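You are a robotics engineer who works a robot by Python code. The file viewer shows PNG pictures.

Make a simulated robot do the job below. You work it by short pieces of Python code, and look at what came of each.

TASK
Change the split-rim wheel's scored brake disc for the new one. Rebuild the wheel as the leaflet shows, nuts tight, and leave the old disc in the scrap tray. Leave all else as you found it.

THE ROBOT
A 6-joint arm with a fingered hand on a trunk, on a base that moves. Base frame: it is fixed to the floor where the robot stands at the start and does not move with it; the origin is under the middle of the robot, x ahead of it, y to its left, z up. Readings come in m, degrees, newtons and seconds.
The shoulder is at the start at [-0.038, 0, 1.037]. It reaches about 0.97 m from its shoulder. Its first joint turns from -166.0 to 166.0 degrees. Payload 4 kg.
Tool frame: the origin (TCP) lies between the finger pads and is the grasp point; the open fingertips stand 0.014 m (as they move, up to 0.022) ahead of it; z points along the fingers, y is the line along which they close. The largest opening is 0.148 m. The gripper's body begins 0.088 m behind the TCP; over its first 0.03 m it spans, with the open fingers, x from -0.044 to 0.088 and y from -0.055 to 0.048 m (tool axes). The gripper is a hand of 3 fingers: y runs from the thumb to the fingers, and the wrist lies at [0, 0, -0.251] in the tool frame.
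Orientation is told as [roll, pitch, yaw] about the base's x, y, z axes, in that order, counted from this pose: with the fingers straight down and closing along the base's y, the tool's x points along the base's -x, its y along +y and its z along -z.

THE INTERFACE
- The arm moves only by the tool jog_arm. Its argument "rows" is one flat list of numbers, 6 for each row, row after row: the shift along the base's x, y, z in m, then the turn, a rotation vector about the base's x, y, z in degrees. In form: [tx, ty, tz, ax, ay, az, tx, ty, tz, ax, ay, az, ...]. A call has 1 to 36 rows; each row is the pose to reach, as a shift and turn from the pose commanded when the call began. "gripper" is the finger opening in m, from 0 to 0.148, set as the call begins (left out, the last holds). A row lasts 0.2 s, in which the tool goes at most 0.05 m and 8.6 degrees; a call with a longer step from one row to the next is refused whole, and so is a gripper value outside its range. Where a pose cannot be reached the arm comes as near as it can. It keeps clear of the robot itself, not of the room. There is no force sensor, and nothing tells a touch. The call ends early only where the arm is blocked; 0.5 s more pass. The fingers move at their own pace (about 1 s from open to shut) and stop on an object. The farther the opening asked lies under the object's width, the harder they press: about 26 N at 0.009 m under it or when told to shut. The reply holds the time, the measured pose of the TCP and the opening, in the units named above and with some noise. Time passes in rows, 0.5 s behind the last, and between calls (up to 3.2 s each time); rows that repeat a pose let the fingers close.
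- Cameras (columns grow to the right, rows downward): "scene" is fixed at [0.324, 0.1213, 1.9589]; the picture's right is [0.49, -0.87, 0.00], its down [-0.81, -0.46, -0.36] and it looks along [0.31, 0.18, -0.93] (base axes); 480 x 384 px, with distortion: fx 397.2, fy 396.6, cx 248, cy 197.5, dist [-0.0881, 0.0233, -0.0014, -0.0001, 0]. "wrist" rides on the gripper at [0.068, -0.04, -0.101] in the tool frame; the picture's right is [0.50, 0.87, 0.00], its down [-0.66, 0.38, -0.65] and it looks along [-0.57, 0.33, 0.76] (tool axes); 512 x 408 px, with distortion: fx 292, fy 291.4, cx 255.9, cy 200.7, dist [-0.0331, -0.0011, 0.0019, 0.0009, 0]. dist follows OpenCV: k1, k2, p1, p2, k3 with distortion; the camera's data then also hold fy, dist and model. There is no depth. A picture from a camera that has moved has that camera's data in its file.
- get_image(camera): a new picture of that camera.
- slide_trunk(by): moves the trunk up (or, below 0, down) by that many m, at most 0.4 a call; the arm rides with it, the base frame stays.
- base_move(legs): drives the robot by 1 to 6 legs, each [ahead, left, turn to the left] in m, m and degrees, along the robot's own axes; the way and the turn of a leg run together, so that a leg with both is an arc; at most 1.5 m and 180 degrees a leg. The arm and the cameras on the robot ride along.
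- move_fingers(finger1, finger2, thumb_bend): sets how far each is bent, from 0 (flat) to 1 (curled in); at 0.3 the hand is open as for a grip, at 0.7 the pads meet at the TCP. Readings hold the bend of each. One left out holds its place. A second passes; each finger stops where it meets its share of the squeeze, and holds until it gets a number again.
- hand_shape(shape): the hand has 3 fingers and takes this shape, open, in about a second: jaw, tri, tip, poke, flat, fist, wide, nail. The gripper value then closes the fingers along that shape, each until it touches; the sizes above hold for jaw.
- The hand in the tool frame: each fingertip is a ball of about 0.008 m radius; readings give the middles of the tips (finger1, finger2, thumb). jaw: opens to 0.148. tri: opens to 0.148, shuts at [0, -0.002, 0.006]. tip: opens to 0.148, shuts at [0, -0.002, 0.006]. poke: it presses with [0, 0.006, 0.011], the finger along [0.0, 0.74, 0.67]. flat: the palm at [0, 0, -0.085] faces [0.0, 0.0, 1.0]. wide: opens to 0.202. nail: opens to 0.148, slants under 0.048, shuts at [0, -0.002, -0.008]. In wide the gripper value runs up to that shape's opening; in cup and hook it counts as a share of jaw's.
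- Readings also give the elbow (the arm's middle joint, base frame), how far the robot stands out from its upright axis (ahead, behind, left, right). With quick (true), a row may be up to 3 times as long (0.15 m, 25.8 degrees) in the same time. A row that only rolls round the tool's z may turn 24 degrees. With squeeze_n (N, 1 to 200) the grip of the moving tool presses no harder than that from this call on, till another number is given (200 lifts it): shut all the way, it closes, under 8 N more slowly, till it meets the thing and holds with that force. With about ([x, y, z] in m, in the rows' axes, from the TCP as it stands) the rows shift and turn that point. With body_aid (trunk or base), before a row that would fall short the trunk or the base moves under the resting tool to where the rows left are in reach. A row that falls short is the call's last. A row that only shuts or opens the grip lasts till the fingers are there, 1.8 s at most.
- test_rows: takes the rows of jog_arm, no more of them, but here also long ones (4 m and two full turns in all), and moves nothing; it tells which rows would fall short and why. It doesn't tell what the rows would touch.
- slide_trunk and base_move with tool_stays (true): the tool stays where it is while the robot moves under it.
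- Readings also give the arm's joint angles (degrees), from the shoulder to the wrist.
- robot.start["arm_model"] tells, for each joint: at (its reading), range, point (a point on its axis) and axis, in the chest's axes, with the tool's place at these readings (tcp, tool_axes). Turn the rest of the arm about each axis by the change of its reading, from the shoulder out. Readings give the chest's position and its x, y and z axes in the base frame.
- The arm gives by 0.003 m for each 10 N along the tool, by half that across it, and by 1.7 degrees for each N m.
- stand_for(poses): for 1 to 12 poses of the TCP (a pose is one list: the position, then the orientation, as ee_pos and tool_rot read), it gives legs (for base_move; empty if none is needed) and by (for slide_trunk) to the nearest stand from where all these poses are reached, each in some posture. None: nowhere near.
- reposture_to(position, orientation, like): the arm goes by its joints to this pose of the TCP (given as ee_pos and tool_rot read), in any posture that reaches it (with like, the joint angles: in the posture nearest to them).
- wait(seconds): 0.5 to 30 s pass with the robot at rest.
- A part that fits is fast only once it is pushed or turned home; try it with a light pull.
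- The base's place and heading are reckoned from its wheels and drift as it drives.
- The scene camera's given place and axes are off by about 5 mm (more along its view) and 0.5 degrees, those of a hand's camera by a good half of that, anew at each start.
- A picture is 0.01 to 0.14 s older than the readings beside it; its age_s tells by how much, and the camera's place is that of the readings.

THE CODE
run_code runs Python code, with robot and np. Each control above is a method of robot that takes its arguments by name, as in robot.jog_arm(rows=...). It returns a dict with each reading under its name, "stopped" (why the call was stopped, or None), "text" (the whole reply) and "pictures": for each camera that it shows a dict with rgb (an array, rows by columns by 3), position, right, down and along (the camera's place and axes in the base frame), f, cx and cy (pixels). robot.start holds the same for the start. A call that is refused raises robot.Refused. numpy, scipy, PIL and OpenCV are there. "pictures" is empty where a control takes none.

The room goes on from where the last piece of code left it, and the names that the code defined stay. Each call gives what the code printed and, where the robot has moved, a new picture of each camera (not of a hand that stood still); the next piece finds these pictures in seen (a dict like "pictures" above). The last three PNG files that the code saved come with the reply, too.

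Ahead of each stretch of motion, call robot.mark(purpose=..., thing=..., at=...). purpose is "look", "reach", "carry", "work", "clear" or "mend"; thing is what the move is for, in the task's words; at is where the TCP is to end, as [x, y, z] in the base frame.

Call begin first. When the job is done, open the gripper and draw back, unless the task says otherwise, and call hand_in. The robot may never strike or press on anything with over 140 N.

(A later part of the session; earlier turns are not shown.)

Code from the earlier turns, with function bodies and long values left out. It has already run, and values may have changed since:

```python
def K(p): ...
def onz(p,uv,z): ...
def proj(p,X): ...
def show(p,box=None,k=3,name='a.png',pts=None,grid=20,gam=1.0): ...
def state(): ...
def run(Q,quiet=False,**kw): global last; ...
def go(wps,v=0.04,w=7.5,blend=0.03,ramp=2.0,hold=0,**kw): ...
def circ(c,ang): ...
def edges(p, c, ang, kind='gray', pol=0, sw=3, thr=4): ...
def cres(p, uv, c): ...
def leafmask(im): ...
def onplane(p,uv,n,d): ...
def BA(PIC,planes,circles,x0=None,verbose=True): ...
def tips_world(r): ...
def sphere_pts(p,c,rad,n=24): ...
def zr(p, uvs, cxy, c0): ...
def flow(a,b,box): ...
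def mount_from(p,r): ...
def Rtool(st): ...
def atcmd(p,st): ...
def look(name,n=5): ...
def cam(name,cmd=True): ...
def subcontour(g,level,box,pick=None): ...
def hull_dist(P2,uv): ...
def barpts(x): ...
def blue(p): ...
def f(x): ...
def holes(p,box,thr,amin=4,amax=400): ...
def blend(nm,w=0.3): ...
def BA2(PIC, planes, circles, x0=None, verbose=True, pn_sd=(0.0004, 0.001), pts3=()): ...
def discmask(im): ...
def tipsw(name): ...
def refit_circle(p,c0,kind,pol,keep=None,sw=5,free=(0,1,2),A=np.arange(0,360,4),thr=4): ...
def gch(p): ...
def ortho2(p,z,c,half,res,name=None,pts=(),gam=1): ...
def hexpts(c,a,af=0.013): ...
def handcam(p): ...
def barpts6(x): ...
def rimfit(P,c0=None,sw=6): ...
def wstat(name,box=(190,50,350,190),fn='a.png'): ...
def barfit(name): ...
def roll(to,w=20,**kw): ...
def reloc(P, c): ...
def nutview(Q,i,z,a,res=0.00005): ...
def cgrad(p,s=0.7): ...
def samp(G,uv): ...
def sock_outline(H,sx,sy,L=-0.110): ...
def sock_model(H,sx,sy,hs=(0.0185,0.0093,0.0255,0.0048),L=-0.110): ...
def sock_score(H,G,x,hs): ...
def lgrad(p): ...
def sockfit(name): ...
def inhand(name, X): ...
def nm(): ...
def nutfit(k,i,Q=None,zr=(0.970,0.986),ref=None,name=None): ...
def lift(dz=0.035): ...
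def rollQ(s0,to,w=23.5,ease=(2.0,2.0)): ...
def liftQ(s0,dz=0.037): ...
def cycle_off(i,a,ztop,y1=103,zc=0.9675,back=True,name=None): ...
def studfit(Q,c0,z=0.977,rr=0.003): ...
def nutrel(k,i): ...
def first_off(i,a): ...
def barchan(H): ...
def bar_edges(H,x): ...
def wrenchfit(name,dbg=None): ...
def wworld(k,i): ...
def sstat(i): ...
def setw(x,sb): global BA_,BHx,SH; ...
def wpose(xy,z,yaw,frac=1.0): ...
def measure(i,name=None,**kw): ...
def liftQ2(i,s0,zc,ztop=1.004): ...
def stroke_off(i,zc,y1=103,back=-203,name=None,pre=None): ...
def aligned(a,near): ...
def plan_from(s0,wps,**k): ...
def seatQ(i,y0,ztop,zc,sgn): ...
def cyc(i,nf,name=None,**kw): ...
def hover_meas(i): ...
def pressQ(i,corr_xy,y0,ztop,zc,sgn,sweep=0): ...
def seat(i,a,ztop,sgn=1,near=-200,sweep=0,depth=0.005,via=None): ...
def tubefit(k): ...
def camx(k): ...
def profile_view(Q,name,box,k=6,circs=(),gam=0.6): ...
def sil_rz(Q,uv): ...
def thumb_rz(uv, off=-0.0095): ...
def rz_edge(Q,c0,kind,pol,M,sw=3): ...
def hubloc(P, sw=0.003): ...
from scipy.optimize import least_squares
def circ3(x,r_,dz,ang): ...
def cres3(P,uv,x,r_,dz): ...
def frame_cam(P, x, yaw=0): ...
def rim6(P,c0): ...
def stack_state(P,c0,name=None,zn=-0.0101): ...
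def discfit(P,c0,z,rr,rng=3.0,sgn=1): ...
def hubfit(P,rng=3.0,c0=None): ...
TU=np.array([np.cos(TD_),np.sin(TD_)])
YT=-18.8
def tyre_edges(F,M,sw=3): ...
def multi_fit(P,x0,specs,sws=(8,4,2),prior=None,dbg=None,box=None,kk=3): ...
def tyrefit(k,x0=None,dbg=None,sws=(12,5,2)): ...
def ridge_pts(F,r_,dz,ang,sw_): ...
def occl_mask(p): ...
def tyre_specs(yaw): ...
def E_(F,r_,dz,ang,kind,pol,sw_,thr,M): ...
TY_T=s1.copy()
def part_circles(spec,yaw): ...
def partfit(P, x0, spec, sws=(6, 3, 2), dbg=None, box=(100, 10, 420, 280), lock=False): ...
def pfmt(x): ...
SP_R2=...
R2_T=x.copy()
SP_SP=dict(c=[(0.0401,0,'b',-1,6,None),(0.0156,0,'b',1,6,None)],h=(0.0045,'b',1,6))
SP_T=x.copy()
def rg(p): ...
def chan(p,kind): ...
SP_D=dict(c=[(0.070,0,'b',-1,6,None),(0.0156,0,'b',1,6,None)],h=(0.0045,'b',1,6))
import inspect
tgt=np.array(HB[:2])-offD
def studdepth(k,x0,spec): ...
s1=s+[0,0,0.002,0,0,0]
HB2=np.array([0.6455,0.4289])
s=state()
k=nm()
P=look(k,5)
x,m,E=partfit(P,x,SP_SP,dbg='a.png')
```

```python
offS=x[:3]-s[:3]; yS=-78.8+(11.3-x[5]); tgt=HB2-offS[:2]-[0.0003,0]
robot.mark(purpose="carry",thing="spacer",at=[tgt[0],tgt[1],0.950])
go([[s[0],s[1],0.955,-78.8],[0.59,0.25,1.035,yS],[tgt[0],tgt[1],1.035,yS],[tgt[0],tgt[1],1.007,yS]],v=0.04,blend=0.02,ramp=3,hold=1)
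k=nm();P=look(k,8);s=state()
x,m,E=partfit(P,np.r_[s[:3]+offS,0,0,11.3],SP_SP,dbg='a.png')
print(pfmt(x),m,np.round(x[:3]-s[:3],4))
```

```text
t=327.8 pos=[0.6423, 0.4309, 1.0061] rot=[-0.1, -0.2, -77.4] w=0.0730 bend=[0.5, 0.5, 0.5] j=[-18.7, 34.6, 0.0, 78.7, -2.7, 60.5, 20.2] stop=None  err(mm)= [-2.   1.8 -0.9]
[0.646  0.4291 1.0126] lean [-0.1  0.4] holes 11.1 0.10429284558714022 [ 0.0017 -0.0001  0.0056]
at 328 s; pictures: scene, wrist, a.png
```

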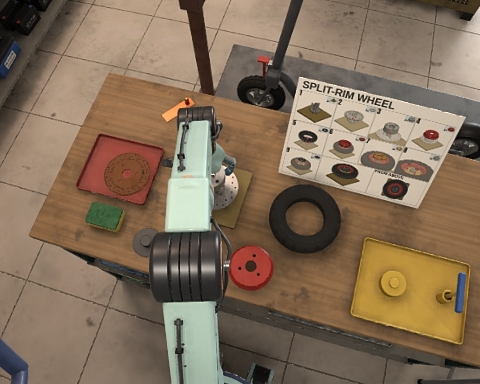

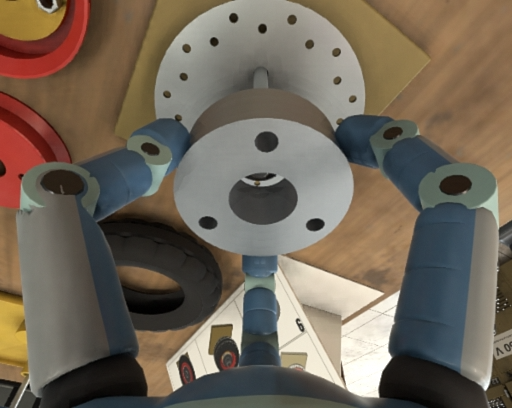

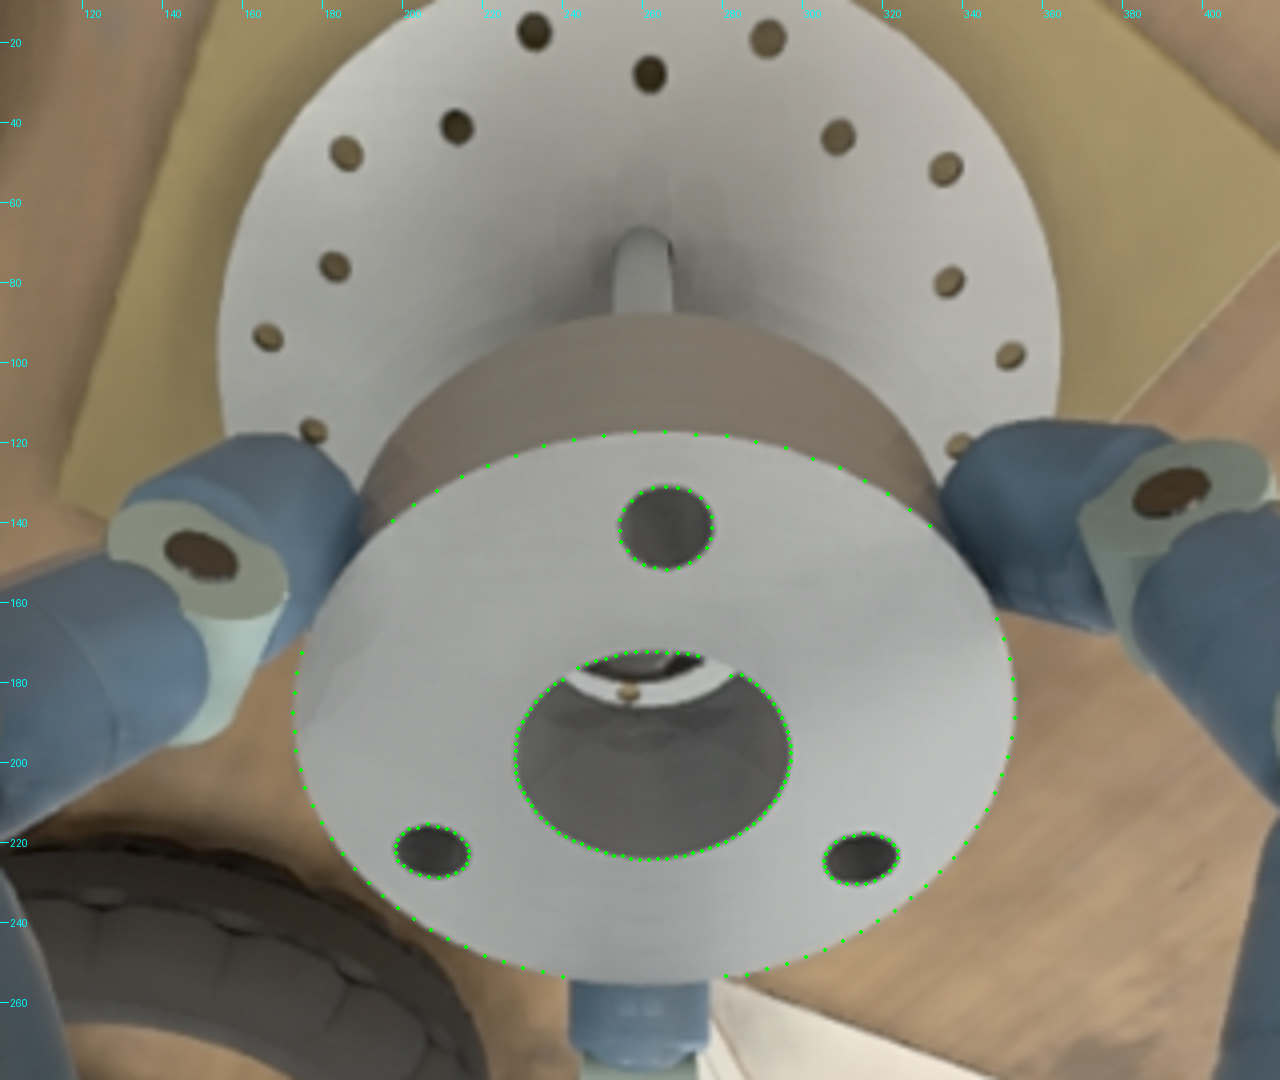

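```python
P7=cam('W187');x7,_,_=partfit(P7,[0.6424,-0.126,0.9109,0,0,13.3],SP_D)
uvs=np.array([[790,161],[631,110],[948,109],[535,237],[1045,236],[392,276],[1188,273],[389,418],[1191,416],[313,506],[1268,505],[790,901]])/4+[60,0]-0.5
F=frame_cam(P7,x7);XY=onz(F,uvs,0)[:,:2];print(np.round(np.linalg.norm(XY,axis=1),4),np.round((np.degrees(np.arctan2(XY[:,1],XY[:,0]))-x7[5])%360,1))
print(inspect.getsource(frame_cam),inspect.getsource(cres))
```

```text
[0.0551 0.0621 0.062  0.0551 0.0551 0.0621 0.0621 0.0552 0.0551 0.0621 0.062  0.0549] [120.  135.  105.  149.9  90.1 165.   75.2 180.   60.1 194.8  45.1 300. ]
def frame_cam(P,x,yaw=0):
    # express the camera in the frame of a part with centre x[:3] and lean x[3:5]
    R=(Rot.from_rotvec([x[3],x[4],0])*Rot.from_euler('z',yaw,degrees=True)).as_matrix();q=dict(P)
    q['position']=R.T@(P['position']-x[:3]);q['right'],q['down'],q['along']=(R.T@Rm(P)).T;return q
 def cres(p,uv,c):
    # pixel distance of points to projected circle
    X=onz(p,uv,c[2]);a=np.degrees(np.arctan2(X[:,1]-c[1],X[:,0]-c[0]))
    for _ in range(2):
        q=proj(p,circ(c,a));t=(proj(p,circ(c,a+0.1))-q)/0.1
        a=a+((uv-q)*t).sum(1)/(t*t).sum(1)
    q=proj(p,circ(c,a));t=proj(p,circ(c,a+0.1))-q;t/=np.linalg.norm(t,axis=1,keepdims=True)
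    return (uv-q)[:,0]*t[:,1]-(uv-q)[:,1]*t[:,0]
at 328 s; pictures: none, as the robot has not moved
```

```python
def discpat(P,x0,uvs):
    # uvs: rough pixel centres of visible drilled holes
    x=np.array(x0,float);XY=onz(frame_cam(P,x),uvs,0)[:,:2];idx=np.round(((np.degrees(np.arctan2(XY[:,1],XY[:,0]))-x[5])%360)/15).astype(int)
    def cs(x): 
        a=np.radians(x[5]+15*idx);r=np.where(idx%2,0.062,0.055);return np.c_[r*np.cos(a),r*np.sin(a)]
    x[:3]=least_squares(lambda y:(proj(frame_cam(P,np.r_[y,0,0]),np.c_[cs(x),np.zeros(len(idx))])-uvs).ravel(),x[:3],x_scale=.001).x
    for sw in (2,1.5):
        F=frame_cam(P,x);E=[edges(F,[*c,0,0.003],np.arange(0,360,20),'b',1,sw,6) for c in cs(x)]
        def f(y):
            xx=np.r_[y[:3],0,0,y[3]];F=frame_cam(P,xx);return np.concatenate([cres(F,e,np.r_[c,0,y[4]]) for e,c in zip(E,cs(xx)) if len(e)])
        s_=least_squares(f,[*x[:3],x[5],0.003],x_scale=[.001]*3+[1,.001],loss='soft_l1',f_scale=.3);x[:3]=s_.x[:3];x[5]=s_.x[3]
    return x,np.median(abs(s_.fun)),s_.x[4]
uvs=np.array([[650,75],[534,31],[768,38],[457,127],[838,136],[347,153],[946,169],[335,267],[949,282],[268,337],[1010,356],[628,692]])/4+[100,10]-0.5
xd,m,rr=discpat(P,[0.6455,0.4289,0.926,0,0,11.3],uvs[:-1]);print(pfmt(xd),m,rr)
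print('far hole',np.round(proj(frame_cam(P,xd),[[0.055*np.cos(np.radians(xd[5]+300)),0.055*np.sin(np.radians(xd[5]+300)),0]]),1),uvs[-1])
bot=x[:3]-0.03*np.array([x[4],-x[3],1]);print('spacer bottom',np.round(bot,4))
print(np.round((np.array(cam(k,False)['position'])-P['position'])*1000,1))
```

```text
[0.646  0.4274 0.9271] lean [0. 0.] holes 11.3 0.07006911899525635 0.0024104276565652095
far hole [[256.7 183.2]] [256.5 182.5]
spacer bottom [0.6458 0.429  0.9826]
[-0.3  0.6 -0.7]
at 328 s; pictures: none, as the robot has not moved
```

```python
pts=np.vstack([proj(P,circ([0.6456,0.4276,0.9782,0.0143],np.arange(-100,10,10))),proj(P,circ([0.6456,0.4276,0.9265,0.0],[0]))])
pts2=proj(P,circ([*bot,0.0155],np.arange(-110,20,10)))
show(P,(230,160,295,200),18,'a.png',pts=np.vstack([pts,pts2]),gam=0.7)
st=np.array([0.6456,0.4276])+0.03*np.array([np.cos(np.radians(131.2)),np.sin(np.radians(131.2))])
pts=np.vstack([proj(P,circ([*st,z,0.004],[41.2,221.2,131.2])) for z in (0.927,0.935,0.943,0.95)])
show(P,(235,55,290,100),18,'b.png',pts=pts,gam=1)
```

```text
at 328 s; pictures: a.png, b.png
```

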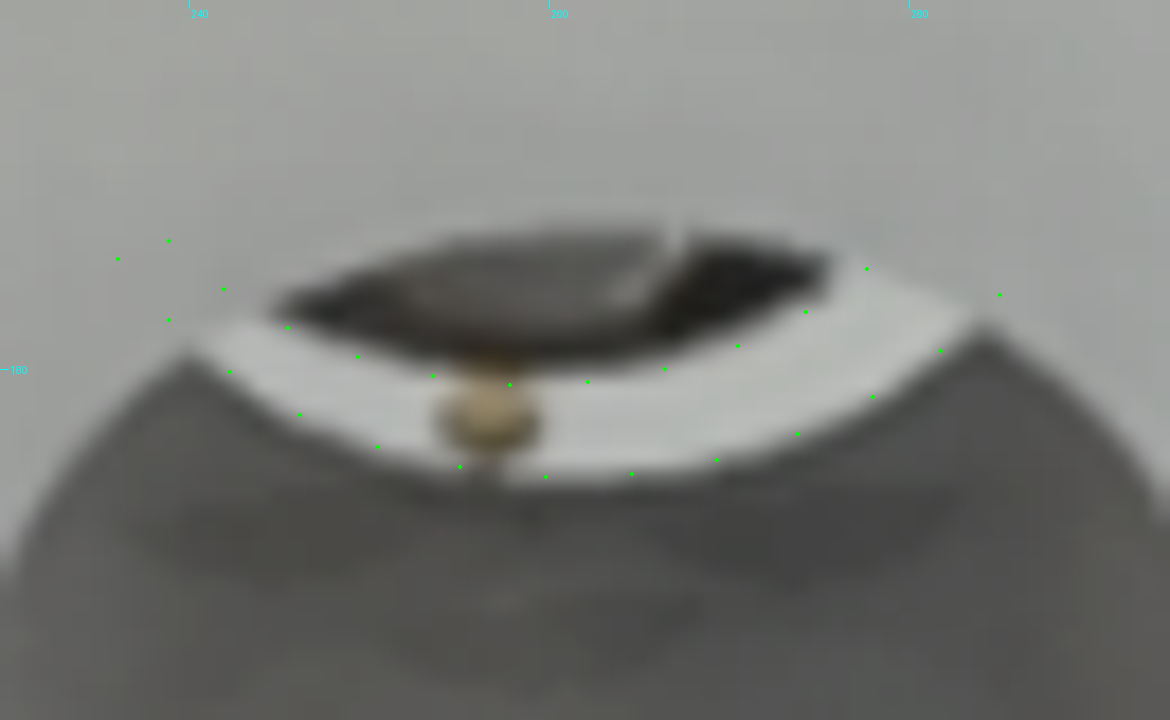

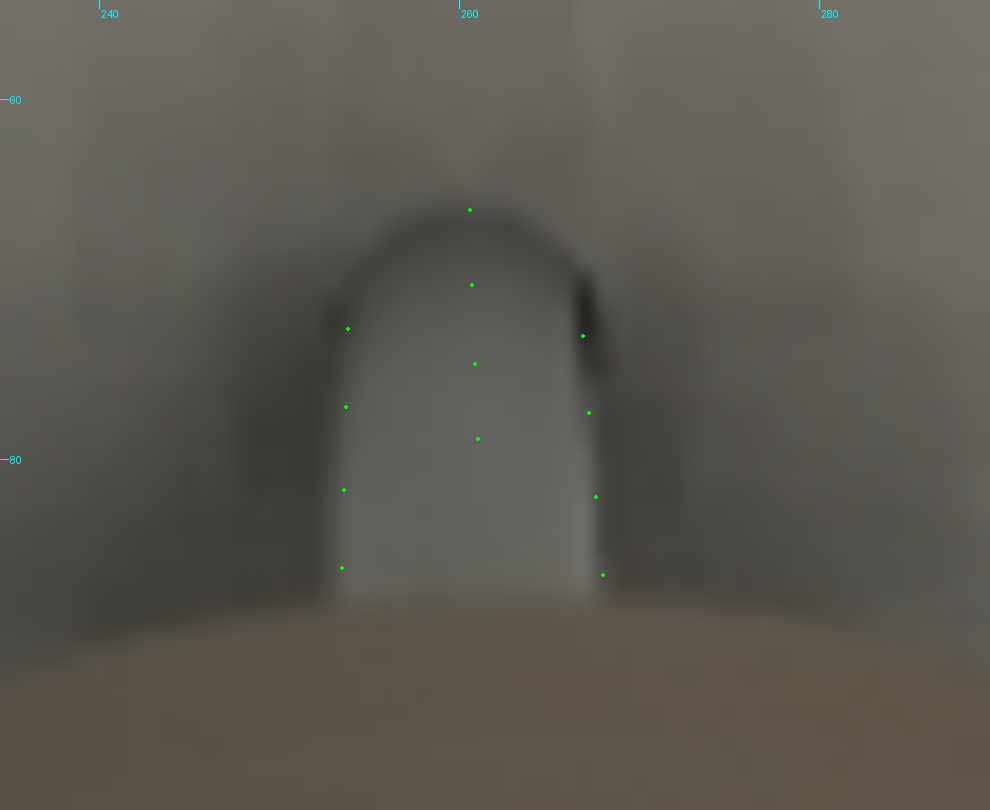

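```python
tg=tgt+np.array([-0.0008,-0.0016])
Q=[[tg[0],tg[1],1.0055,yS+0.2,0,0],[tg[0],tg[1],1.002,yS+0.2,0,0],[tg[0],tg[1],0.998,yS+0.2,0,0],[tg[0],tg[1],0.994,yS+0.2,0,0]]
run(Q)
k=nm();P=look(k,6);s=state()
x,m,E=partfit(P,np.r_[s[:3]+offS,0,0,11.3],SP_SP,dbg='a.png')
print(pfmt(x),m,np.round(x[:3]-s[:3],4),np.round((np.array(cam(k,False)['position'])-P['position'])*1000,1))
```

```text
t=328.9 pos=[0.6437, 0.4286, 0.9934] rot=[-0.1, -0.2, -77.4] w=0.0730 bend=[0.5, 0.5, 0.5] j=[-18.5, 35.4, 0.0, 79.5, -2.7, 58.8, 20.0] stop=None  err(mm)= [ 0.2  1.1 -0.6]
[0.6453 0.4277 0.9995] lean [-0.   0.5] holes 11.4 0.10656833602910676 [0.0018 0.0001 0.0055] [-1.   1.7 -1.2]
at 329 s; pictures: scene, wrist, a.png
```

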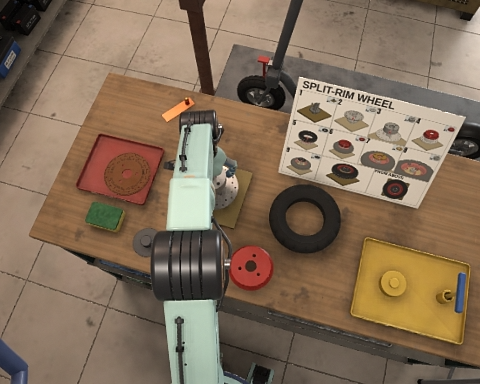

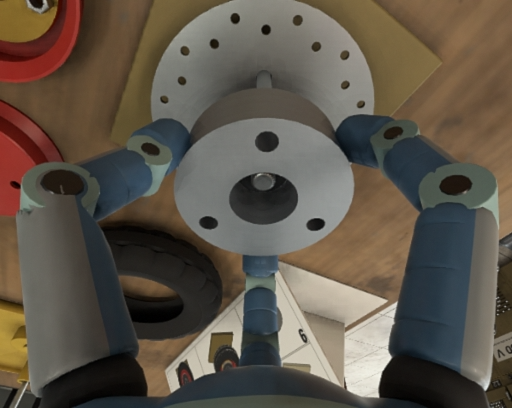

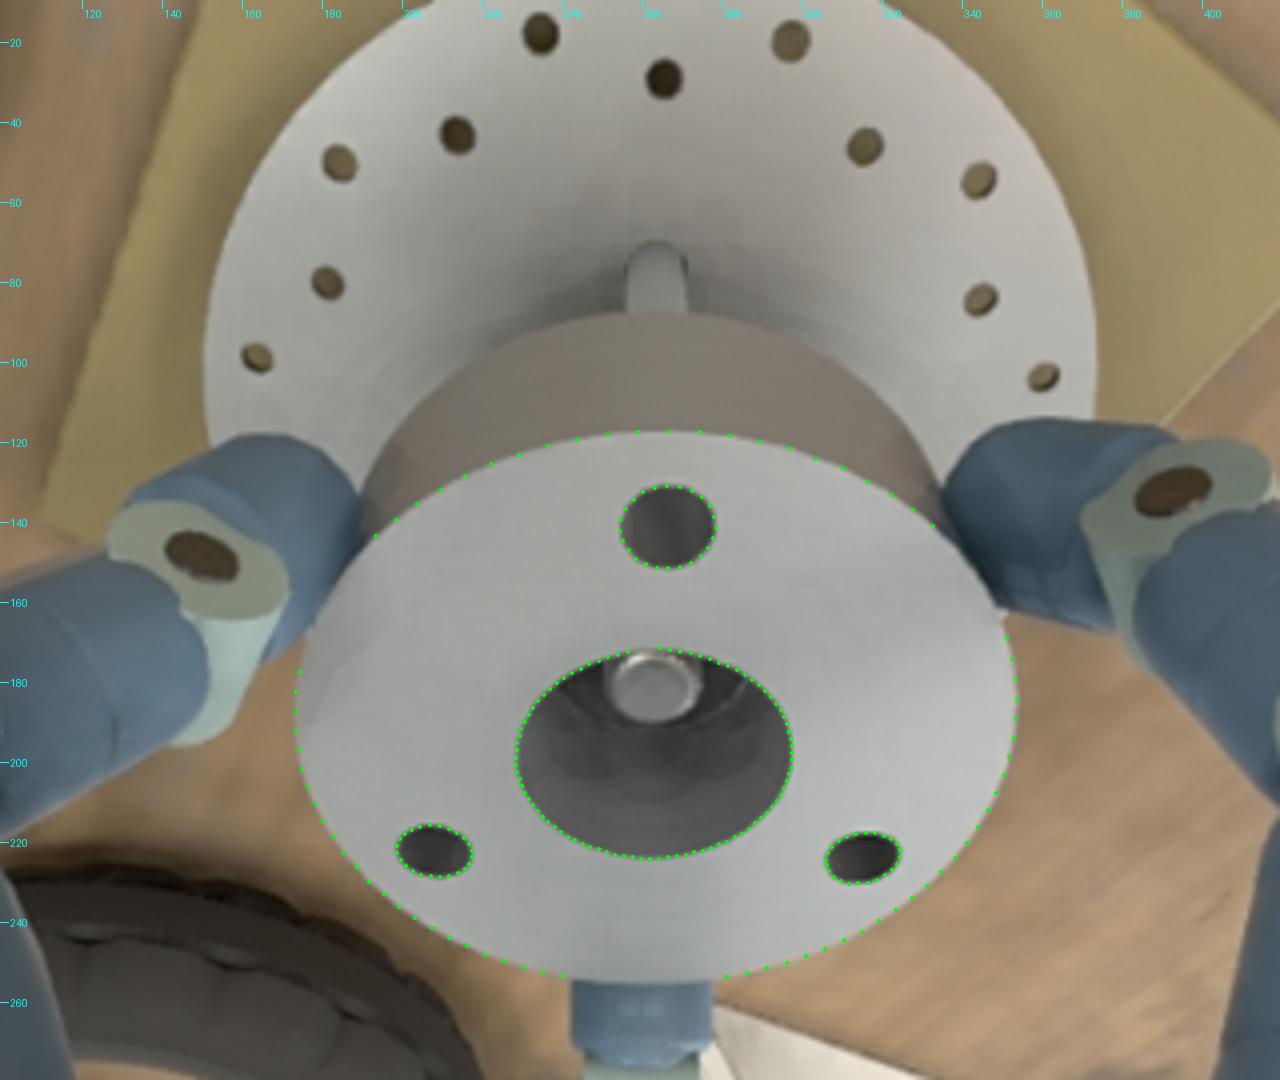

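```python
go([[tg[0]+0.0002,tg[1]+0.0005,0.9495,yS+0.2]],v=0.014)
k=nm();P=look(k,6);s=state()
x,m,E=partfit(P,np.r_[s[:3]+offS,0,0,11.3],SP_SP)
print(pfmt(x),m,np.round(x[:3]-s[:3],4),np.round((np.array(cam(k,False)['position'])-P['position'])*1000,1))
studdepth(k,x,SP_SP); studdepth('W176',[0.6459,0.4295,0.9558,0,0,11.3],SP_SP)
```

```text
t=330.2 pos=[0.6426, 0.429, 0.9509] rot=[0.0, -0.3, -77.4] w=0.0734 bend=[0.5, 0.5, 0.5] j=[-18.4, 38.7, 0.0, 81.1, -2.9, 53.8, 20.3] stop=None  err(mm)= [-1.1  1.   1.4]
[0.6455 0.4279 0.9554] lean [0.5 0.4] holes 11.1 0.13187419754525698 [ 0.0017 -0.0001  0.0059] [0.3 1.1 1.1]
W196 [0.6455 0.4279 0.9554] lean [0.5 0.4] holes 11.1 stud top 0.9823 above face 26.9 stud mean-centre [-1.2  1.4]
W176 [0.6447 0.4284 0.9578] lean [ 0.2 -0. ] holes 10.9 stud top 0.9723 above face 14.5 stud mean-centre [-0.1  2.5]
at 330 s; pictures: scene, wrist
```

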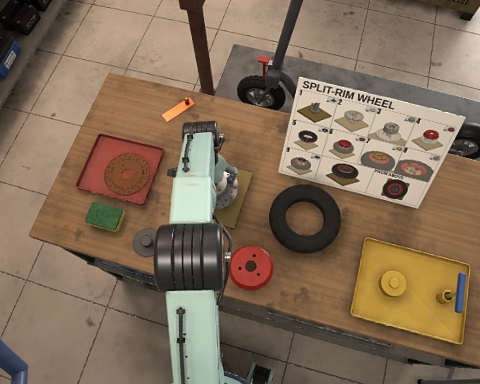

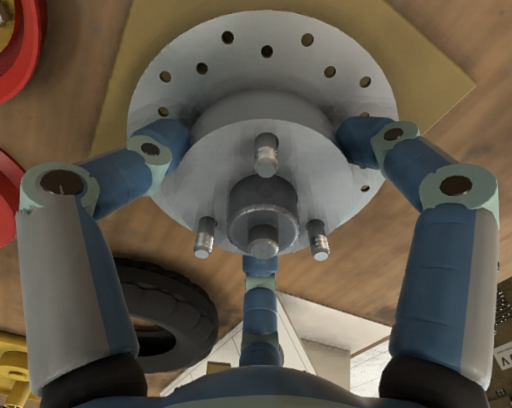

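```python
uvs=np.array([[227.5,37.5],[307,39.5],[266.5,52],[202,68],[330,71.5],[165.5,76],[365.5,81.5],[366,188]])
xd,m,rr=discpat(P,[0.6455,0.4289,0.926,0,0,11.3],uvs);print(pfmt(xd),m,rr,'gap',round((x[2]-xd[2])*1000,1))
if abs(x[2]-xd[2]-0.030)<0.0015:
    s=state();s1=s+[0,0,0.001,0,0,0]
    robot.mark(purpose="clear",thing="spacer",at=[s[0],s[1],1.012])
    run(np.r_[[s1]*2,plan_from(s1,[[s[0],s[1],1.012,-78.8]],v=0.035,ramp=1.5)],gripper=0.126,quiet=True)
    robot.mark(purpose="reach",thing="inner rim half",at=[R2_T[0],R2_T[1],0.9045])
    go([[0.58,0.34,1.016,-78.8],[R2_T[0],R2_T[1],0.975,-78.8],[R2_T[0],R2_T[1],0.935,-78.8]],v=0.045,blend=0.04,ramp=2.5)
    k=nm();P=look(k,5)
    x,m,E=partfit(P,R2_T,SP_R2,dbg='a.png')
    print(pfmt(x),m); print(np.round(tipsw(k),4), np.round(np.linalg.norm(tipsw(k)[:,:2]-x[:2],axis=1),4))
```

```text
[0.6454 0.4279 0.9241] lean [0. 0.] holes 11.5 0.08151451797359076 0.0024661833606684763 gap 31.3
t=333.5 pos=[0.5038, 0.2291, 0.9354] rot=[-0.1, 0.0, -78.7] w=0.1258 bend=[0.36, 0.36, 0.36] j=[-3.2, 16.2, 0.0, 127.7, -1.0, 29.3, 5.6] stop=None  err(mm)= [ 0.8 -1.4  0.4]
[0.5022 0.2305 0.9022] lean [0.4 0.4] holes 10.9 0.14670139694386308
[[0.5264 0.2982 0.9287]
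 [0.5505 0.1769 0.9284]
 [0.4339 0.2171 0.9293]] [0.0719 0.0721 0.0696]
at 333 s; pictures: scene, wrist, a.png
```

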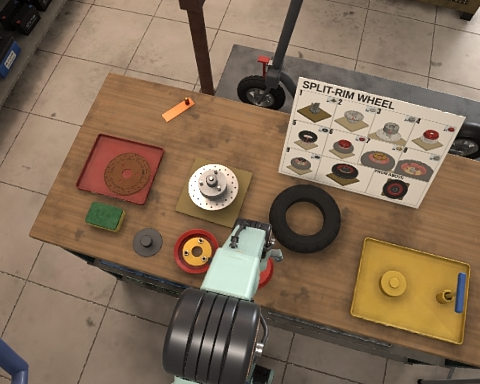

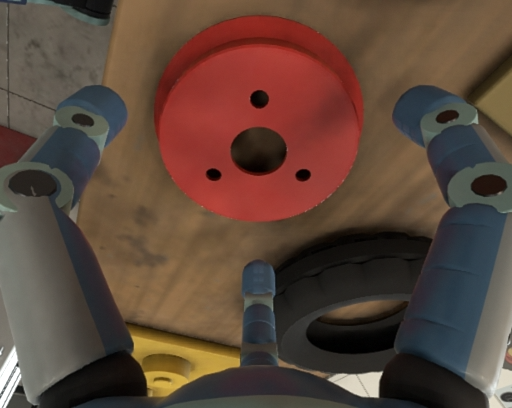

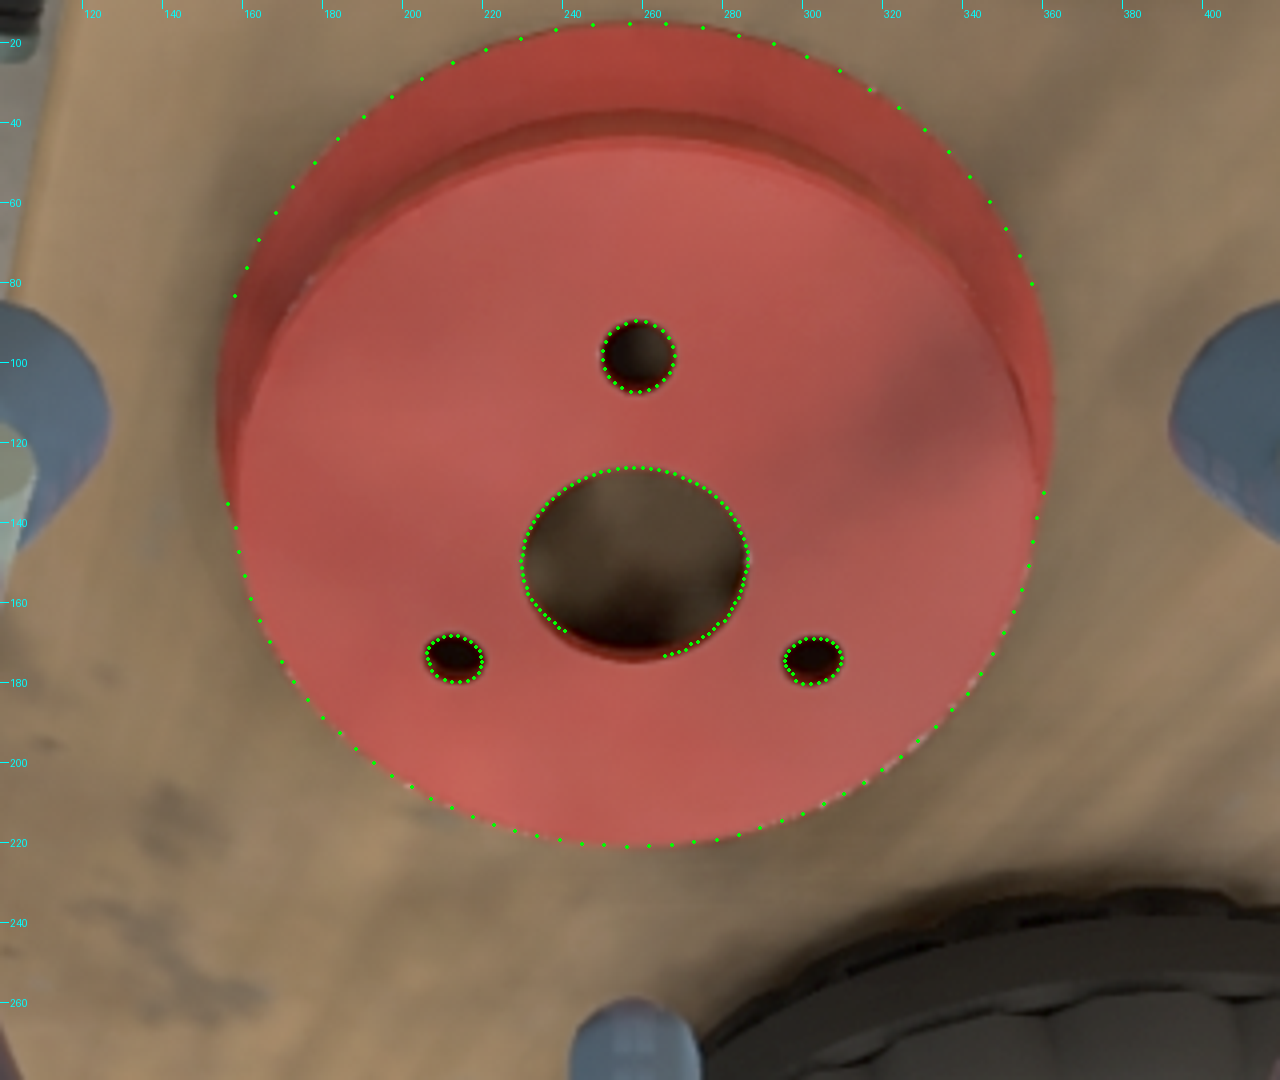

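```python
go([[x[0]+0.0003,x[1],0.9035,-78.8]],v=0.018,quiet=True)
s=state();run([s]*3,gripper=0.094)
k=nm();P=look(k,5)
x,m,E=partfit(P,x,SP_R2,dbg='a.png')
print(pfmt(x),m,np.round(x[:3]-s[:3],4)); print(np.round(tipsw(k),4), np.round(np.linalg.norm(tipsw(k)[:,:2]-x[:2],axis=1),4))
```

```text
t=336.0 pos=[0.5033, 0.2301, 0.9041] rot=[0.0, 0.0, -78.7] w=0.1010 bend=[0.44, 0.43, 0.43] j=[-3.2, 20.6, 0.0, 128.2, -1.2, 24.4, 5.9] stop=None  err(mm)= [ 0.8 -0.4  0.6]
[0.5004 0.2286 0.9036] lean [0.4 0.4] holes 11.2 0.2608143810233401 [-0.0022 -0.0019  0.0001]
[[0.5198 0.2848 0.8974]
 [0.5403 0.1848 0.8971]
 [0.443  0.2188 0.8964]] [0.0594 0.0593 0.0582]
at 336 s; pictures: scene, wrist, a.png
```

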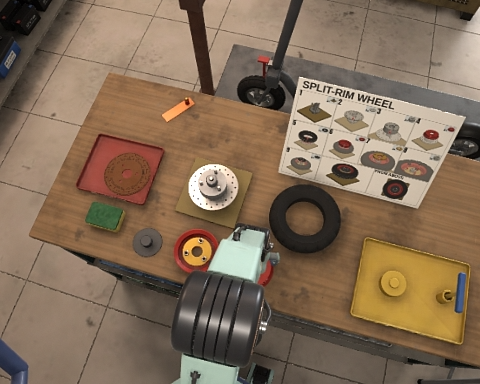

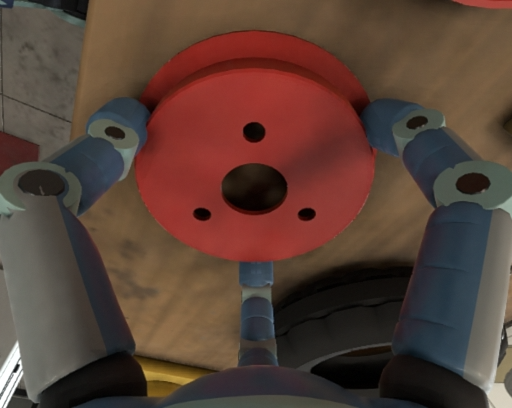

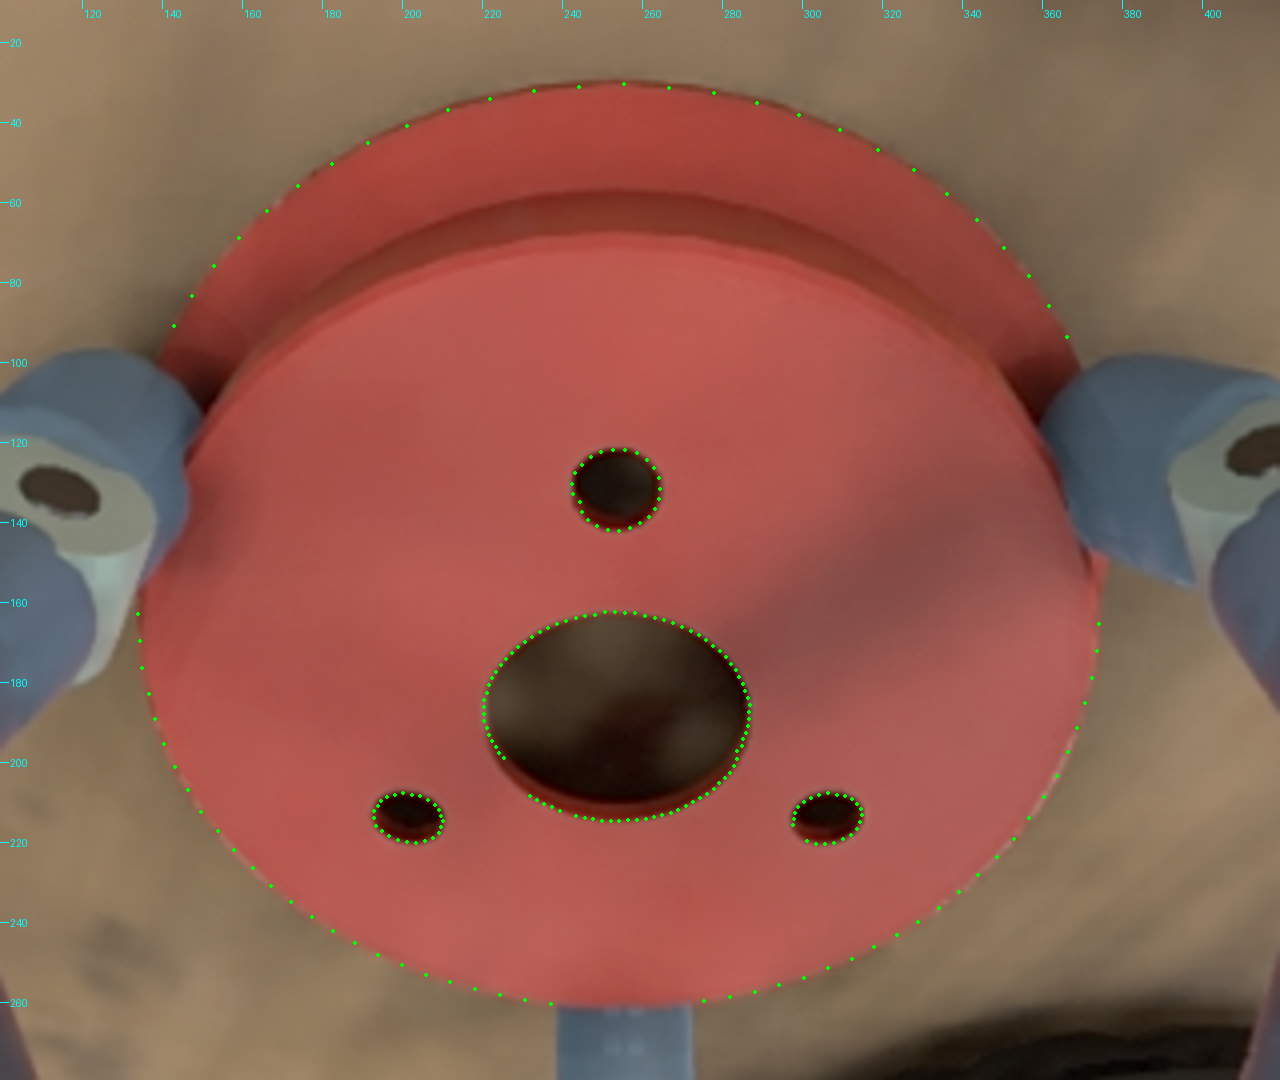

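```python
offR=x[:3]-s[:3]; yS=-78.8+(11.4-x[5]); tgt=np.array([0.6455,0.4282])-offR[:2]*0.7
robot.mark(purpose="carry",thing="inner rim half",at=[tgt[0],tgt[1],0.9595])
go([[s[0],s[1],0.965,-78.8],[0.565,0.315,1.03,yS],[tgt[0],tgt[1],1.03,yS],[tgt[0],tgt[1],0.988,yS]],v=0.04,blend=0.018,ramp=3,hold=1)
k=nm();P=look(k,8);s=state()
x,m,E=partfit(P,np.r_[s[:3]+offR,0,0,11.3],SP_R2,dbg='a.png')
print(pfmt(x),m,np.round(x[:3]-s[:3],4),np.round((np.array(cam(k,False)['position'])-P['position'])*1000,1))
show(P,(190,100,330,230),8,'b.png',gam=0.7)
```

```text
t=338.7 pos=[0.6473, 0.4302, 0.9878] rot=[0.0, -0.1, -78.6] w=0.1008 bend=[0.44, 0.43, 0.43] j=[-18.4, 36.2, 0.0, 79.0, -2.8, 58.4, 21.3] stop=None  err(mm)= [ 0.3  0.7 -0.2]
[0.6446 0.4276 0.988 ] lean [0.2 0.4] holes 11.4 0.19040604760668295 [-0.0024 -0.0019 -0.    ] [ 0.   0.3 -0.4]
at 339 s; pictures: scene, wrist, a.png, b.png
```

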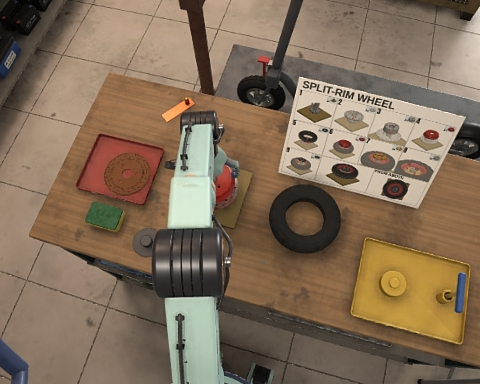

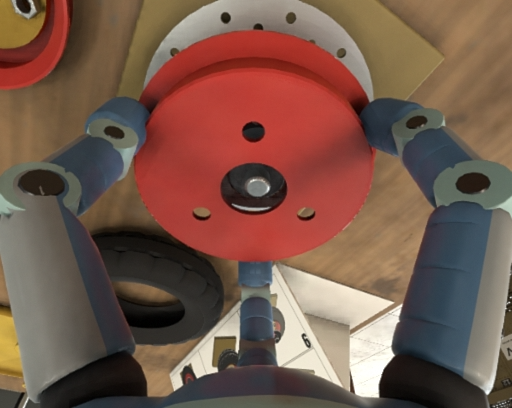

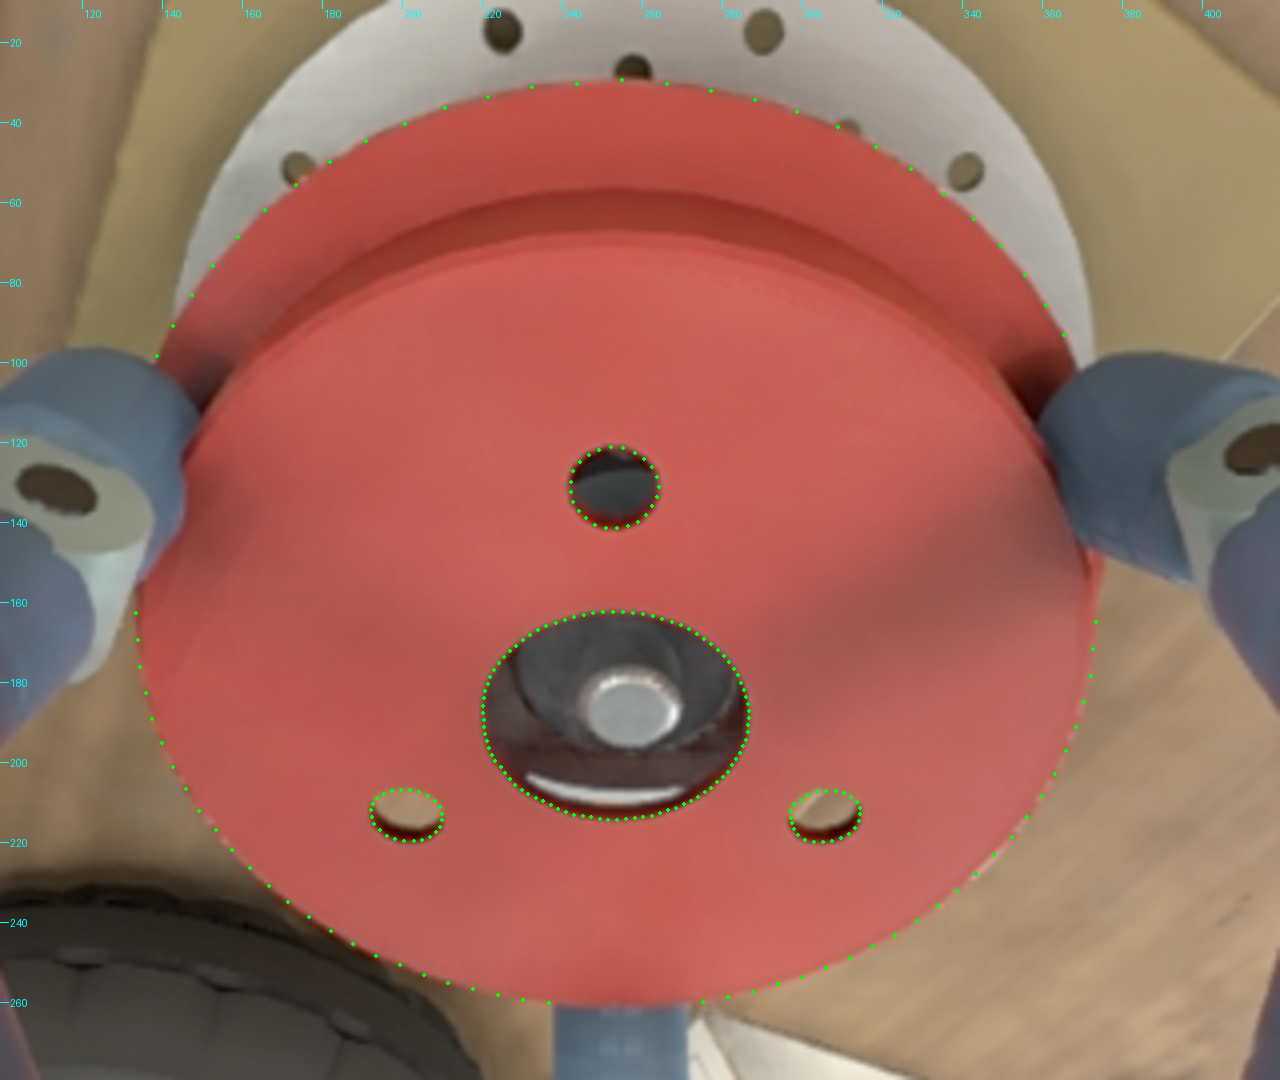

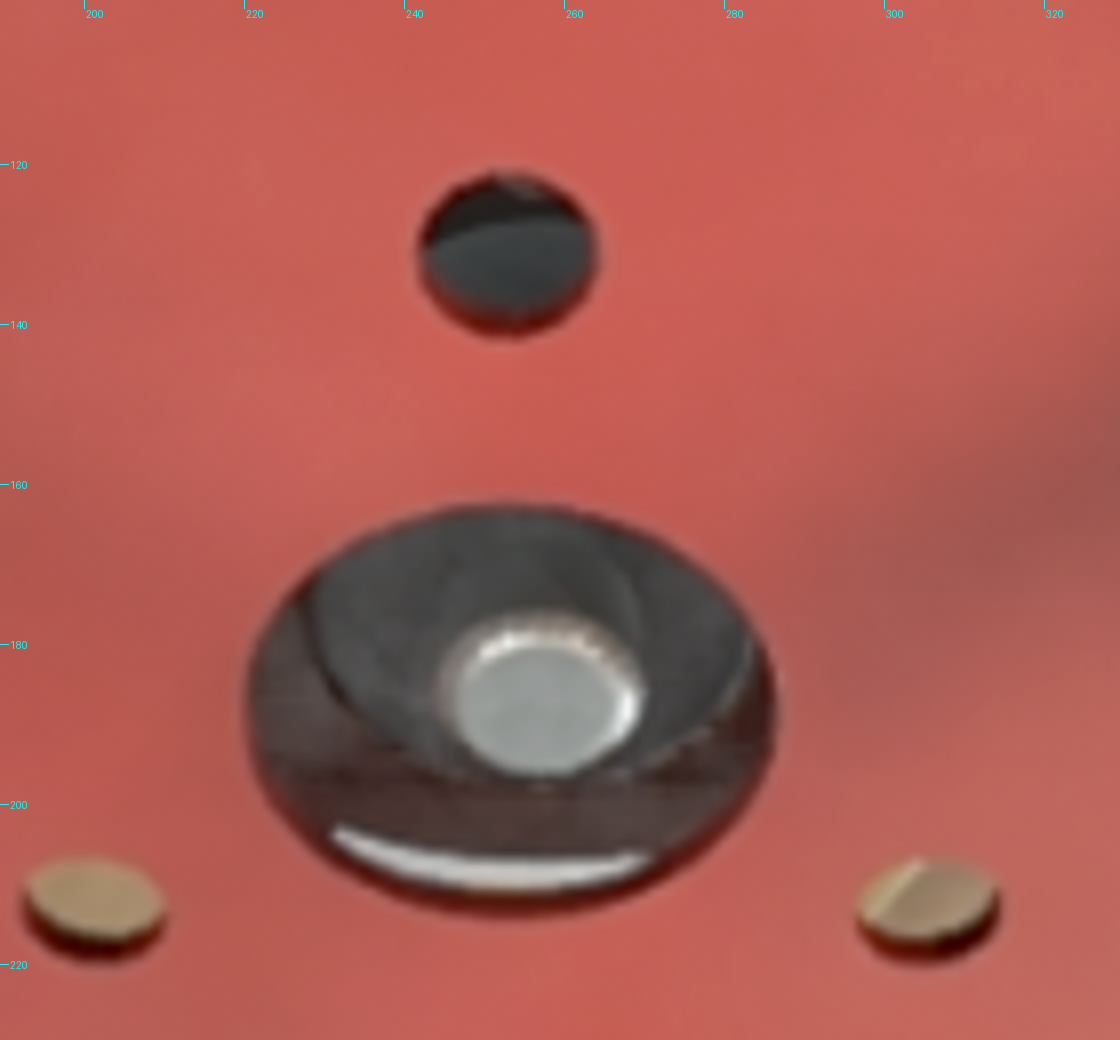

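```python
pg=onz(P,[257.0,187.6],0.9868)[0];print(np.round(pg,4),np.round((pg[:2]-x[:2])*1000,1))
d=pg[:2]-x[:2]
assert np.linalg.norm(d)<0.003
tg=tgt+d
run([[tg[0],tg[1],z,yS,0,0] for z in (0.9855,0.982,0.978,0.974)])
k=nm();P=look(k,6);s=state()
x,m,E=partfit(P,np.r_[s[:3]+offR,0,0,11.3],SP_R2)
print(pfmt(x),m,np.round(x[:3]-s[:3],4),np.round((np.array(cam(k,False)['position'])-P['position'])*1000,1))
show(P,(180,100,330,240),7,'b.png',gam=0.7)
```

```text
[0.6455 0.4292 0.9868] [0.9 1.6]
t=339.9 pos=[0.6475, 0.4324, 0.9755] rot=[0.0, -0.1, -78.6] w=0.1008 bend=[0.44, 0.43, 0.43] j=[-18.5, 37.5, 0.0, 79.1, -2.8, 57.0, 21.5] stop=None  err(mm)= [-0.4  1.3  1.5]
[0.6453 0.4291 0.974 ] lean [0.4 0.4] holes 11.3 0.24289612724717335 [-0.0026 -0.002   0.    ] [0.  0.5 0.3]
at 340 s; pictures: scene, wrist, b.png
```

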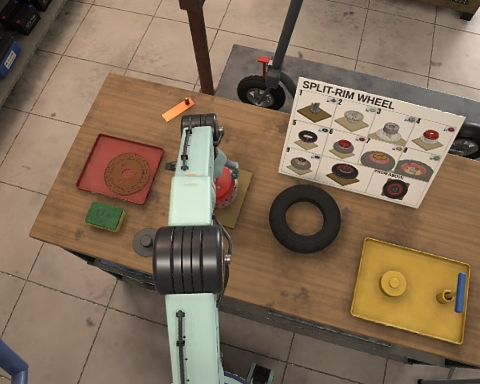

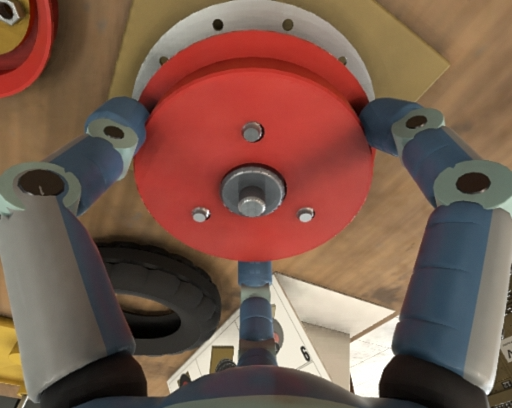

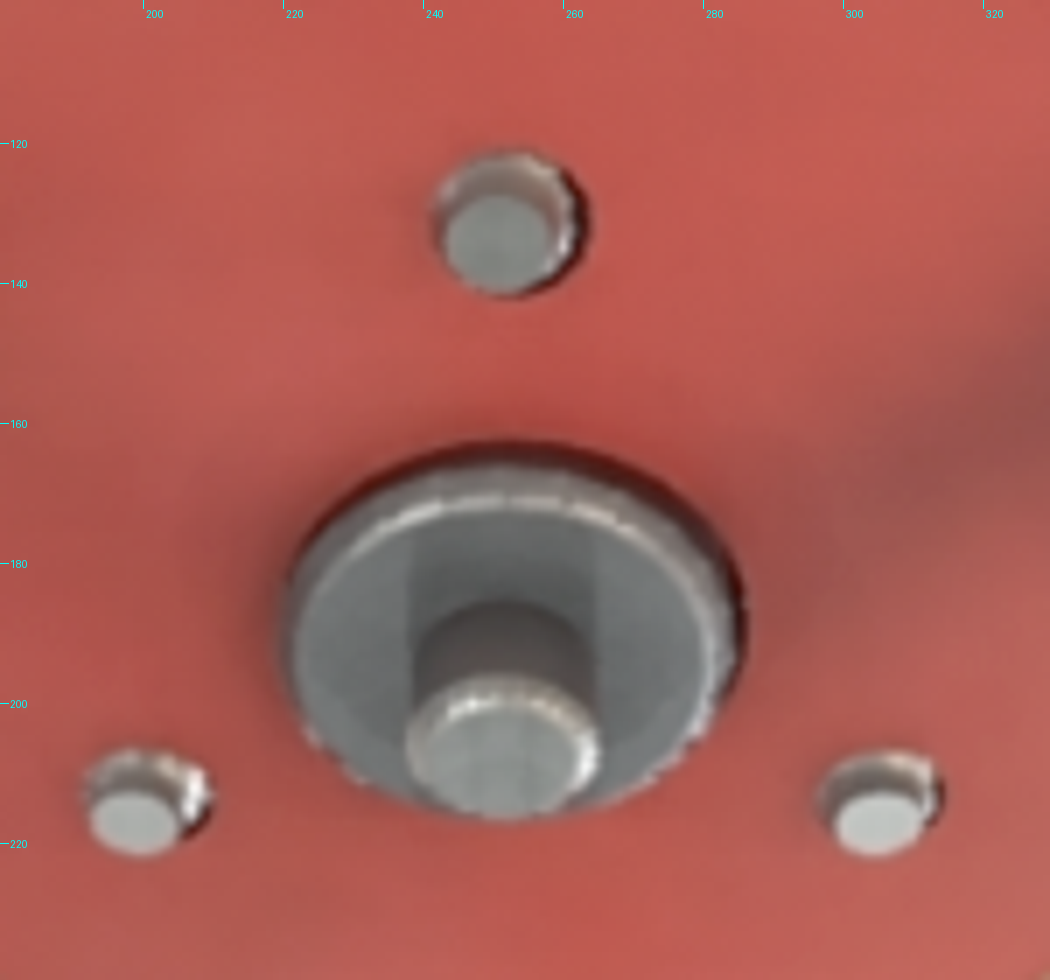

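```python
go([[tg[0]-0.0003,tg[1]-0.0005,0.9585,yS]],v=0.008)
k=nm();P=look(k,6);s=state()
x,m,E=partfit(P,np.r_[s[:3]+offR,0,0,11.3],SP_R2)
print(pfmt(x),m,np.round(x[:3]-s[:3],4),np.round((np.array(cam(k,False)['position'])-P['position'])*1000,1))
show(P,(150,90,370,270),5,'b.png',gam=0.8);show(cam('W172'),(150,90,370,270),5,'a.png',gam=0.8)
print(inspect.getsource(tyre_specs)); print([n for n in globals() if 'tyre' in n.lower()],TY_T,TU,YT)
```

```text
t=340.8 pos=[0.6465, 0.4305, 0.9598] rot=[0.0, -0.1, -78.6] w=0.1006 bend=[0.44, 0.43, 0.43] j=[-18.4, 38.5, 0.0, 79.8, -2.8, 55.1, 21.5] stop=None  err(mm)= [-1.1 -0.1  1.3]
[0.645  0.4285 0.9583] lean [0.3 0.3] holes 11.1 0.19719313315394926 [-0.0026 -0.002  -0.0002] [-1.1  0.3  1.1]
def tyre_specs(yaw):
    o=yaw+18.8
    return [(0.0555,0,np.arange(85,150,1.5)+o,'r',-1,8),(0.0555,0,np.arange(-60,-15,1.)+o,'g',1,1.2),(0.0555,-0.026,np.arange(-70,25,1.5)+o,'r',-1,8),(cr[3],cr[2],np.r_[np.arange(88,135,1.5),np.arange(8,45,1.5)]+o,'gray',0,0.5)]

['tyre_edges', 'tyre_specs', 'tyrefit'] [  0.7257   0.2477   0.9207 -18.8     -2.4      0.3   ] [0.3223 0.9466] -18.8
at 341 s; pictures: scene, wrist, b.png, a.png
```

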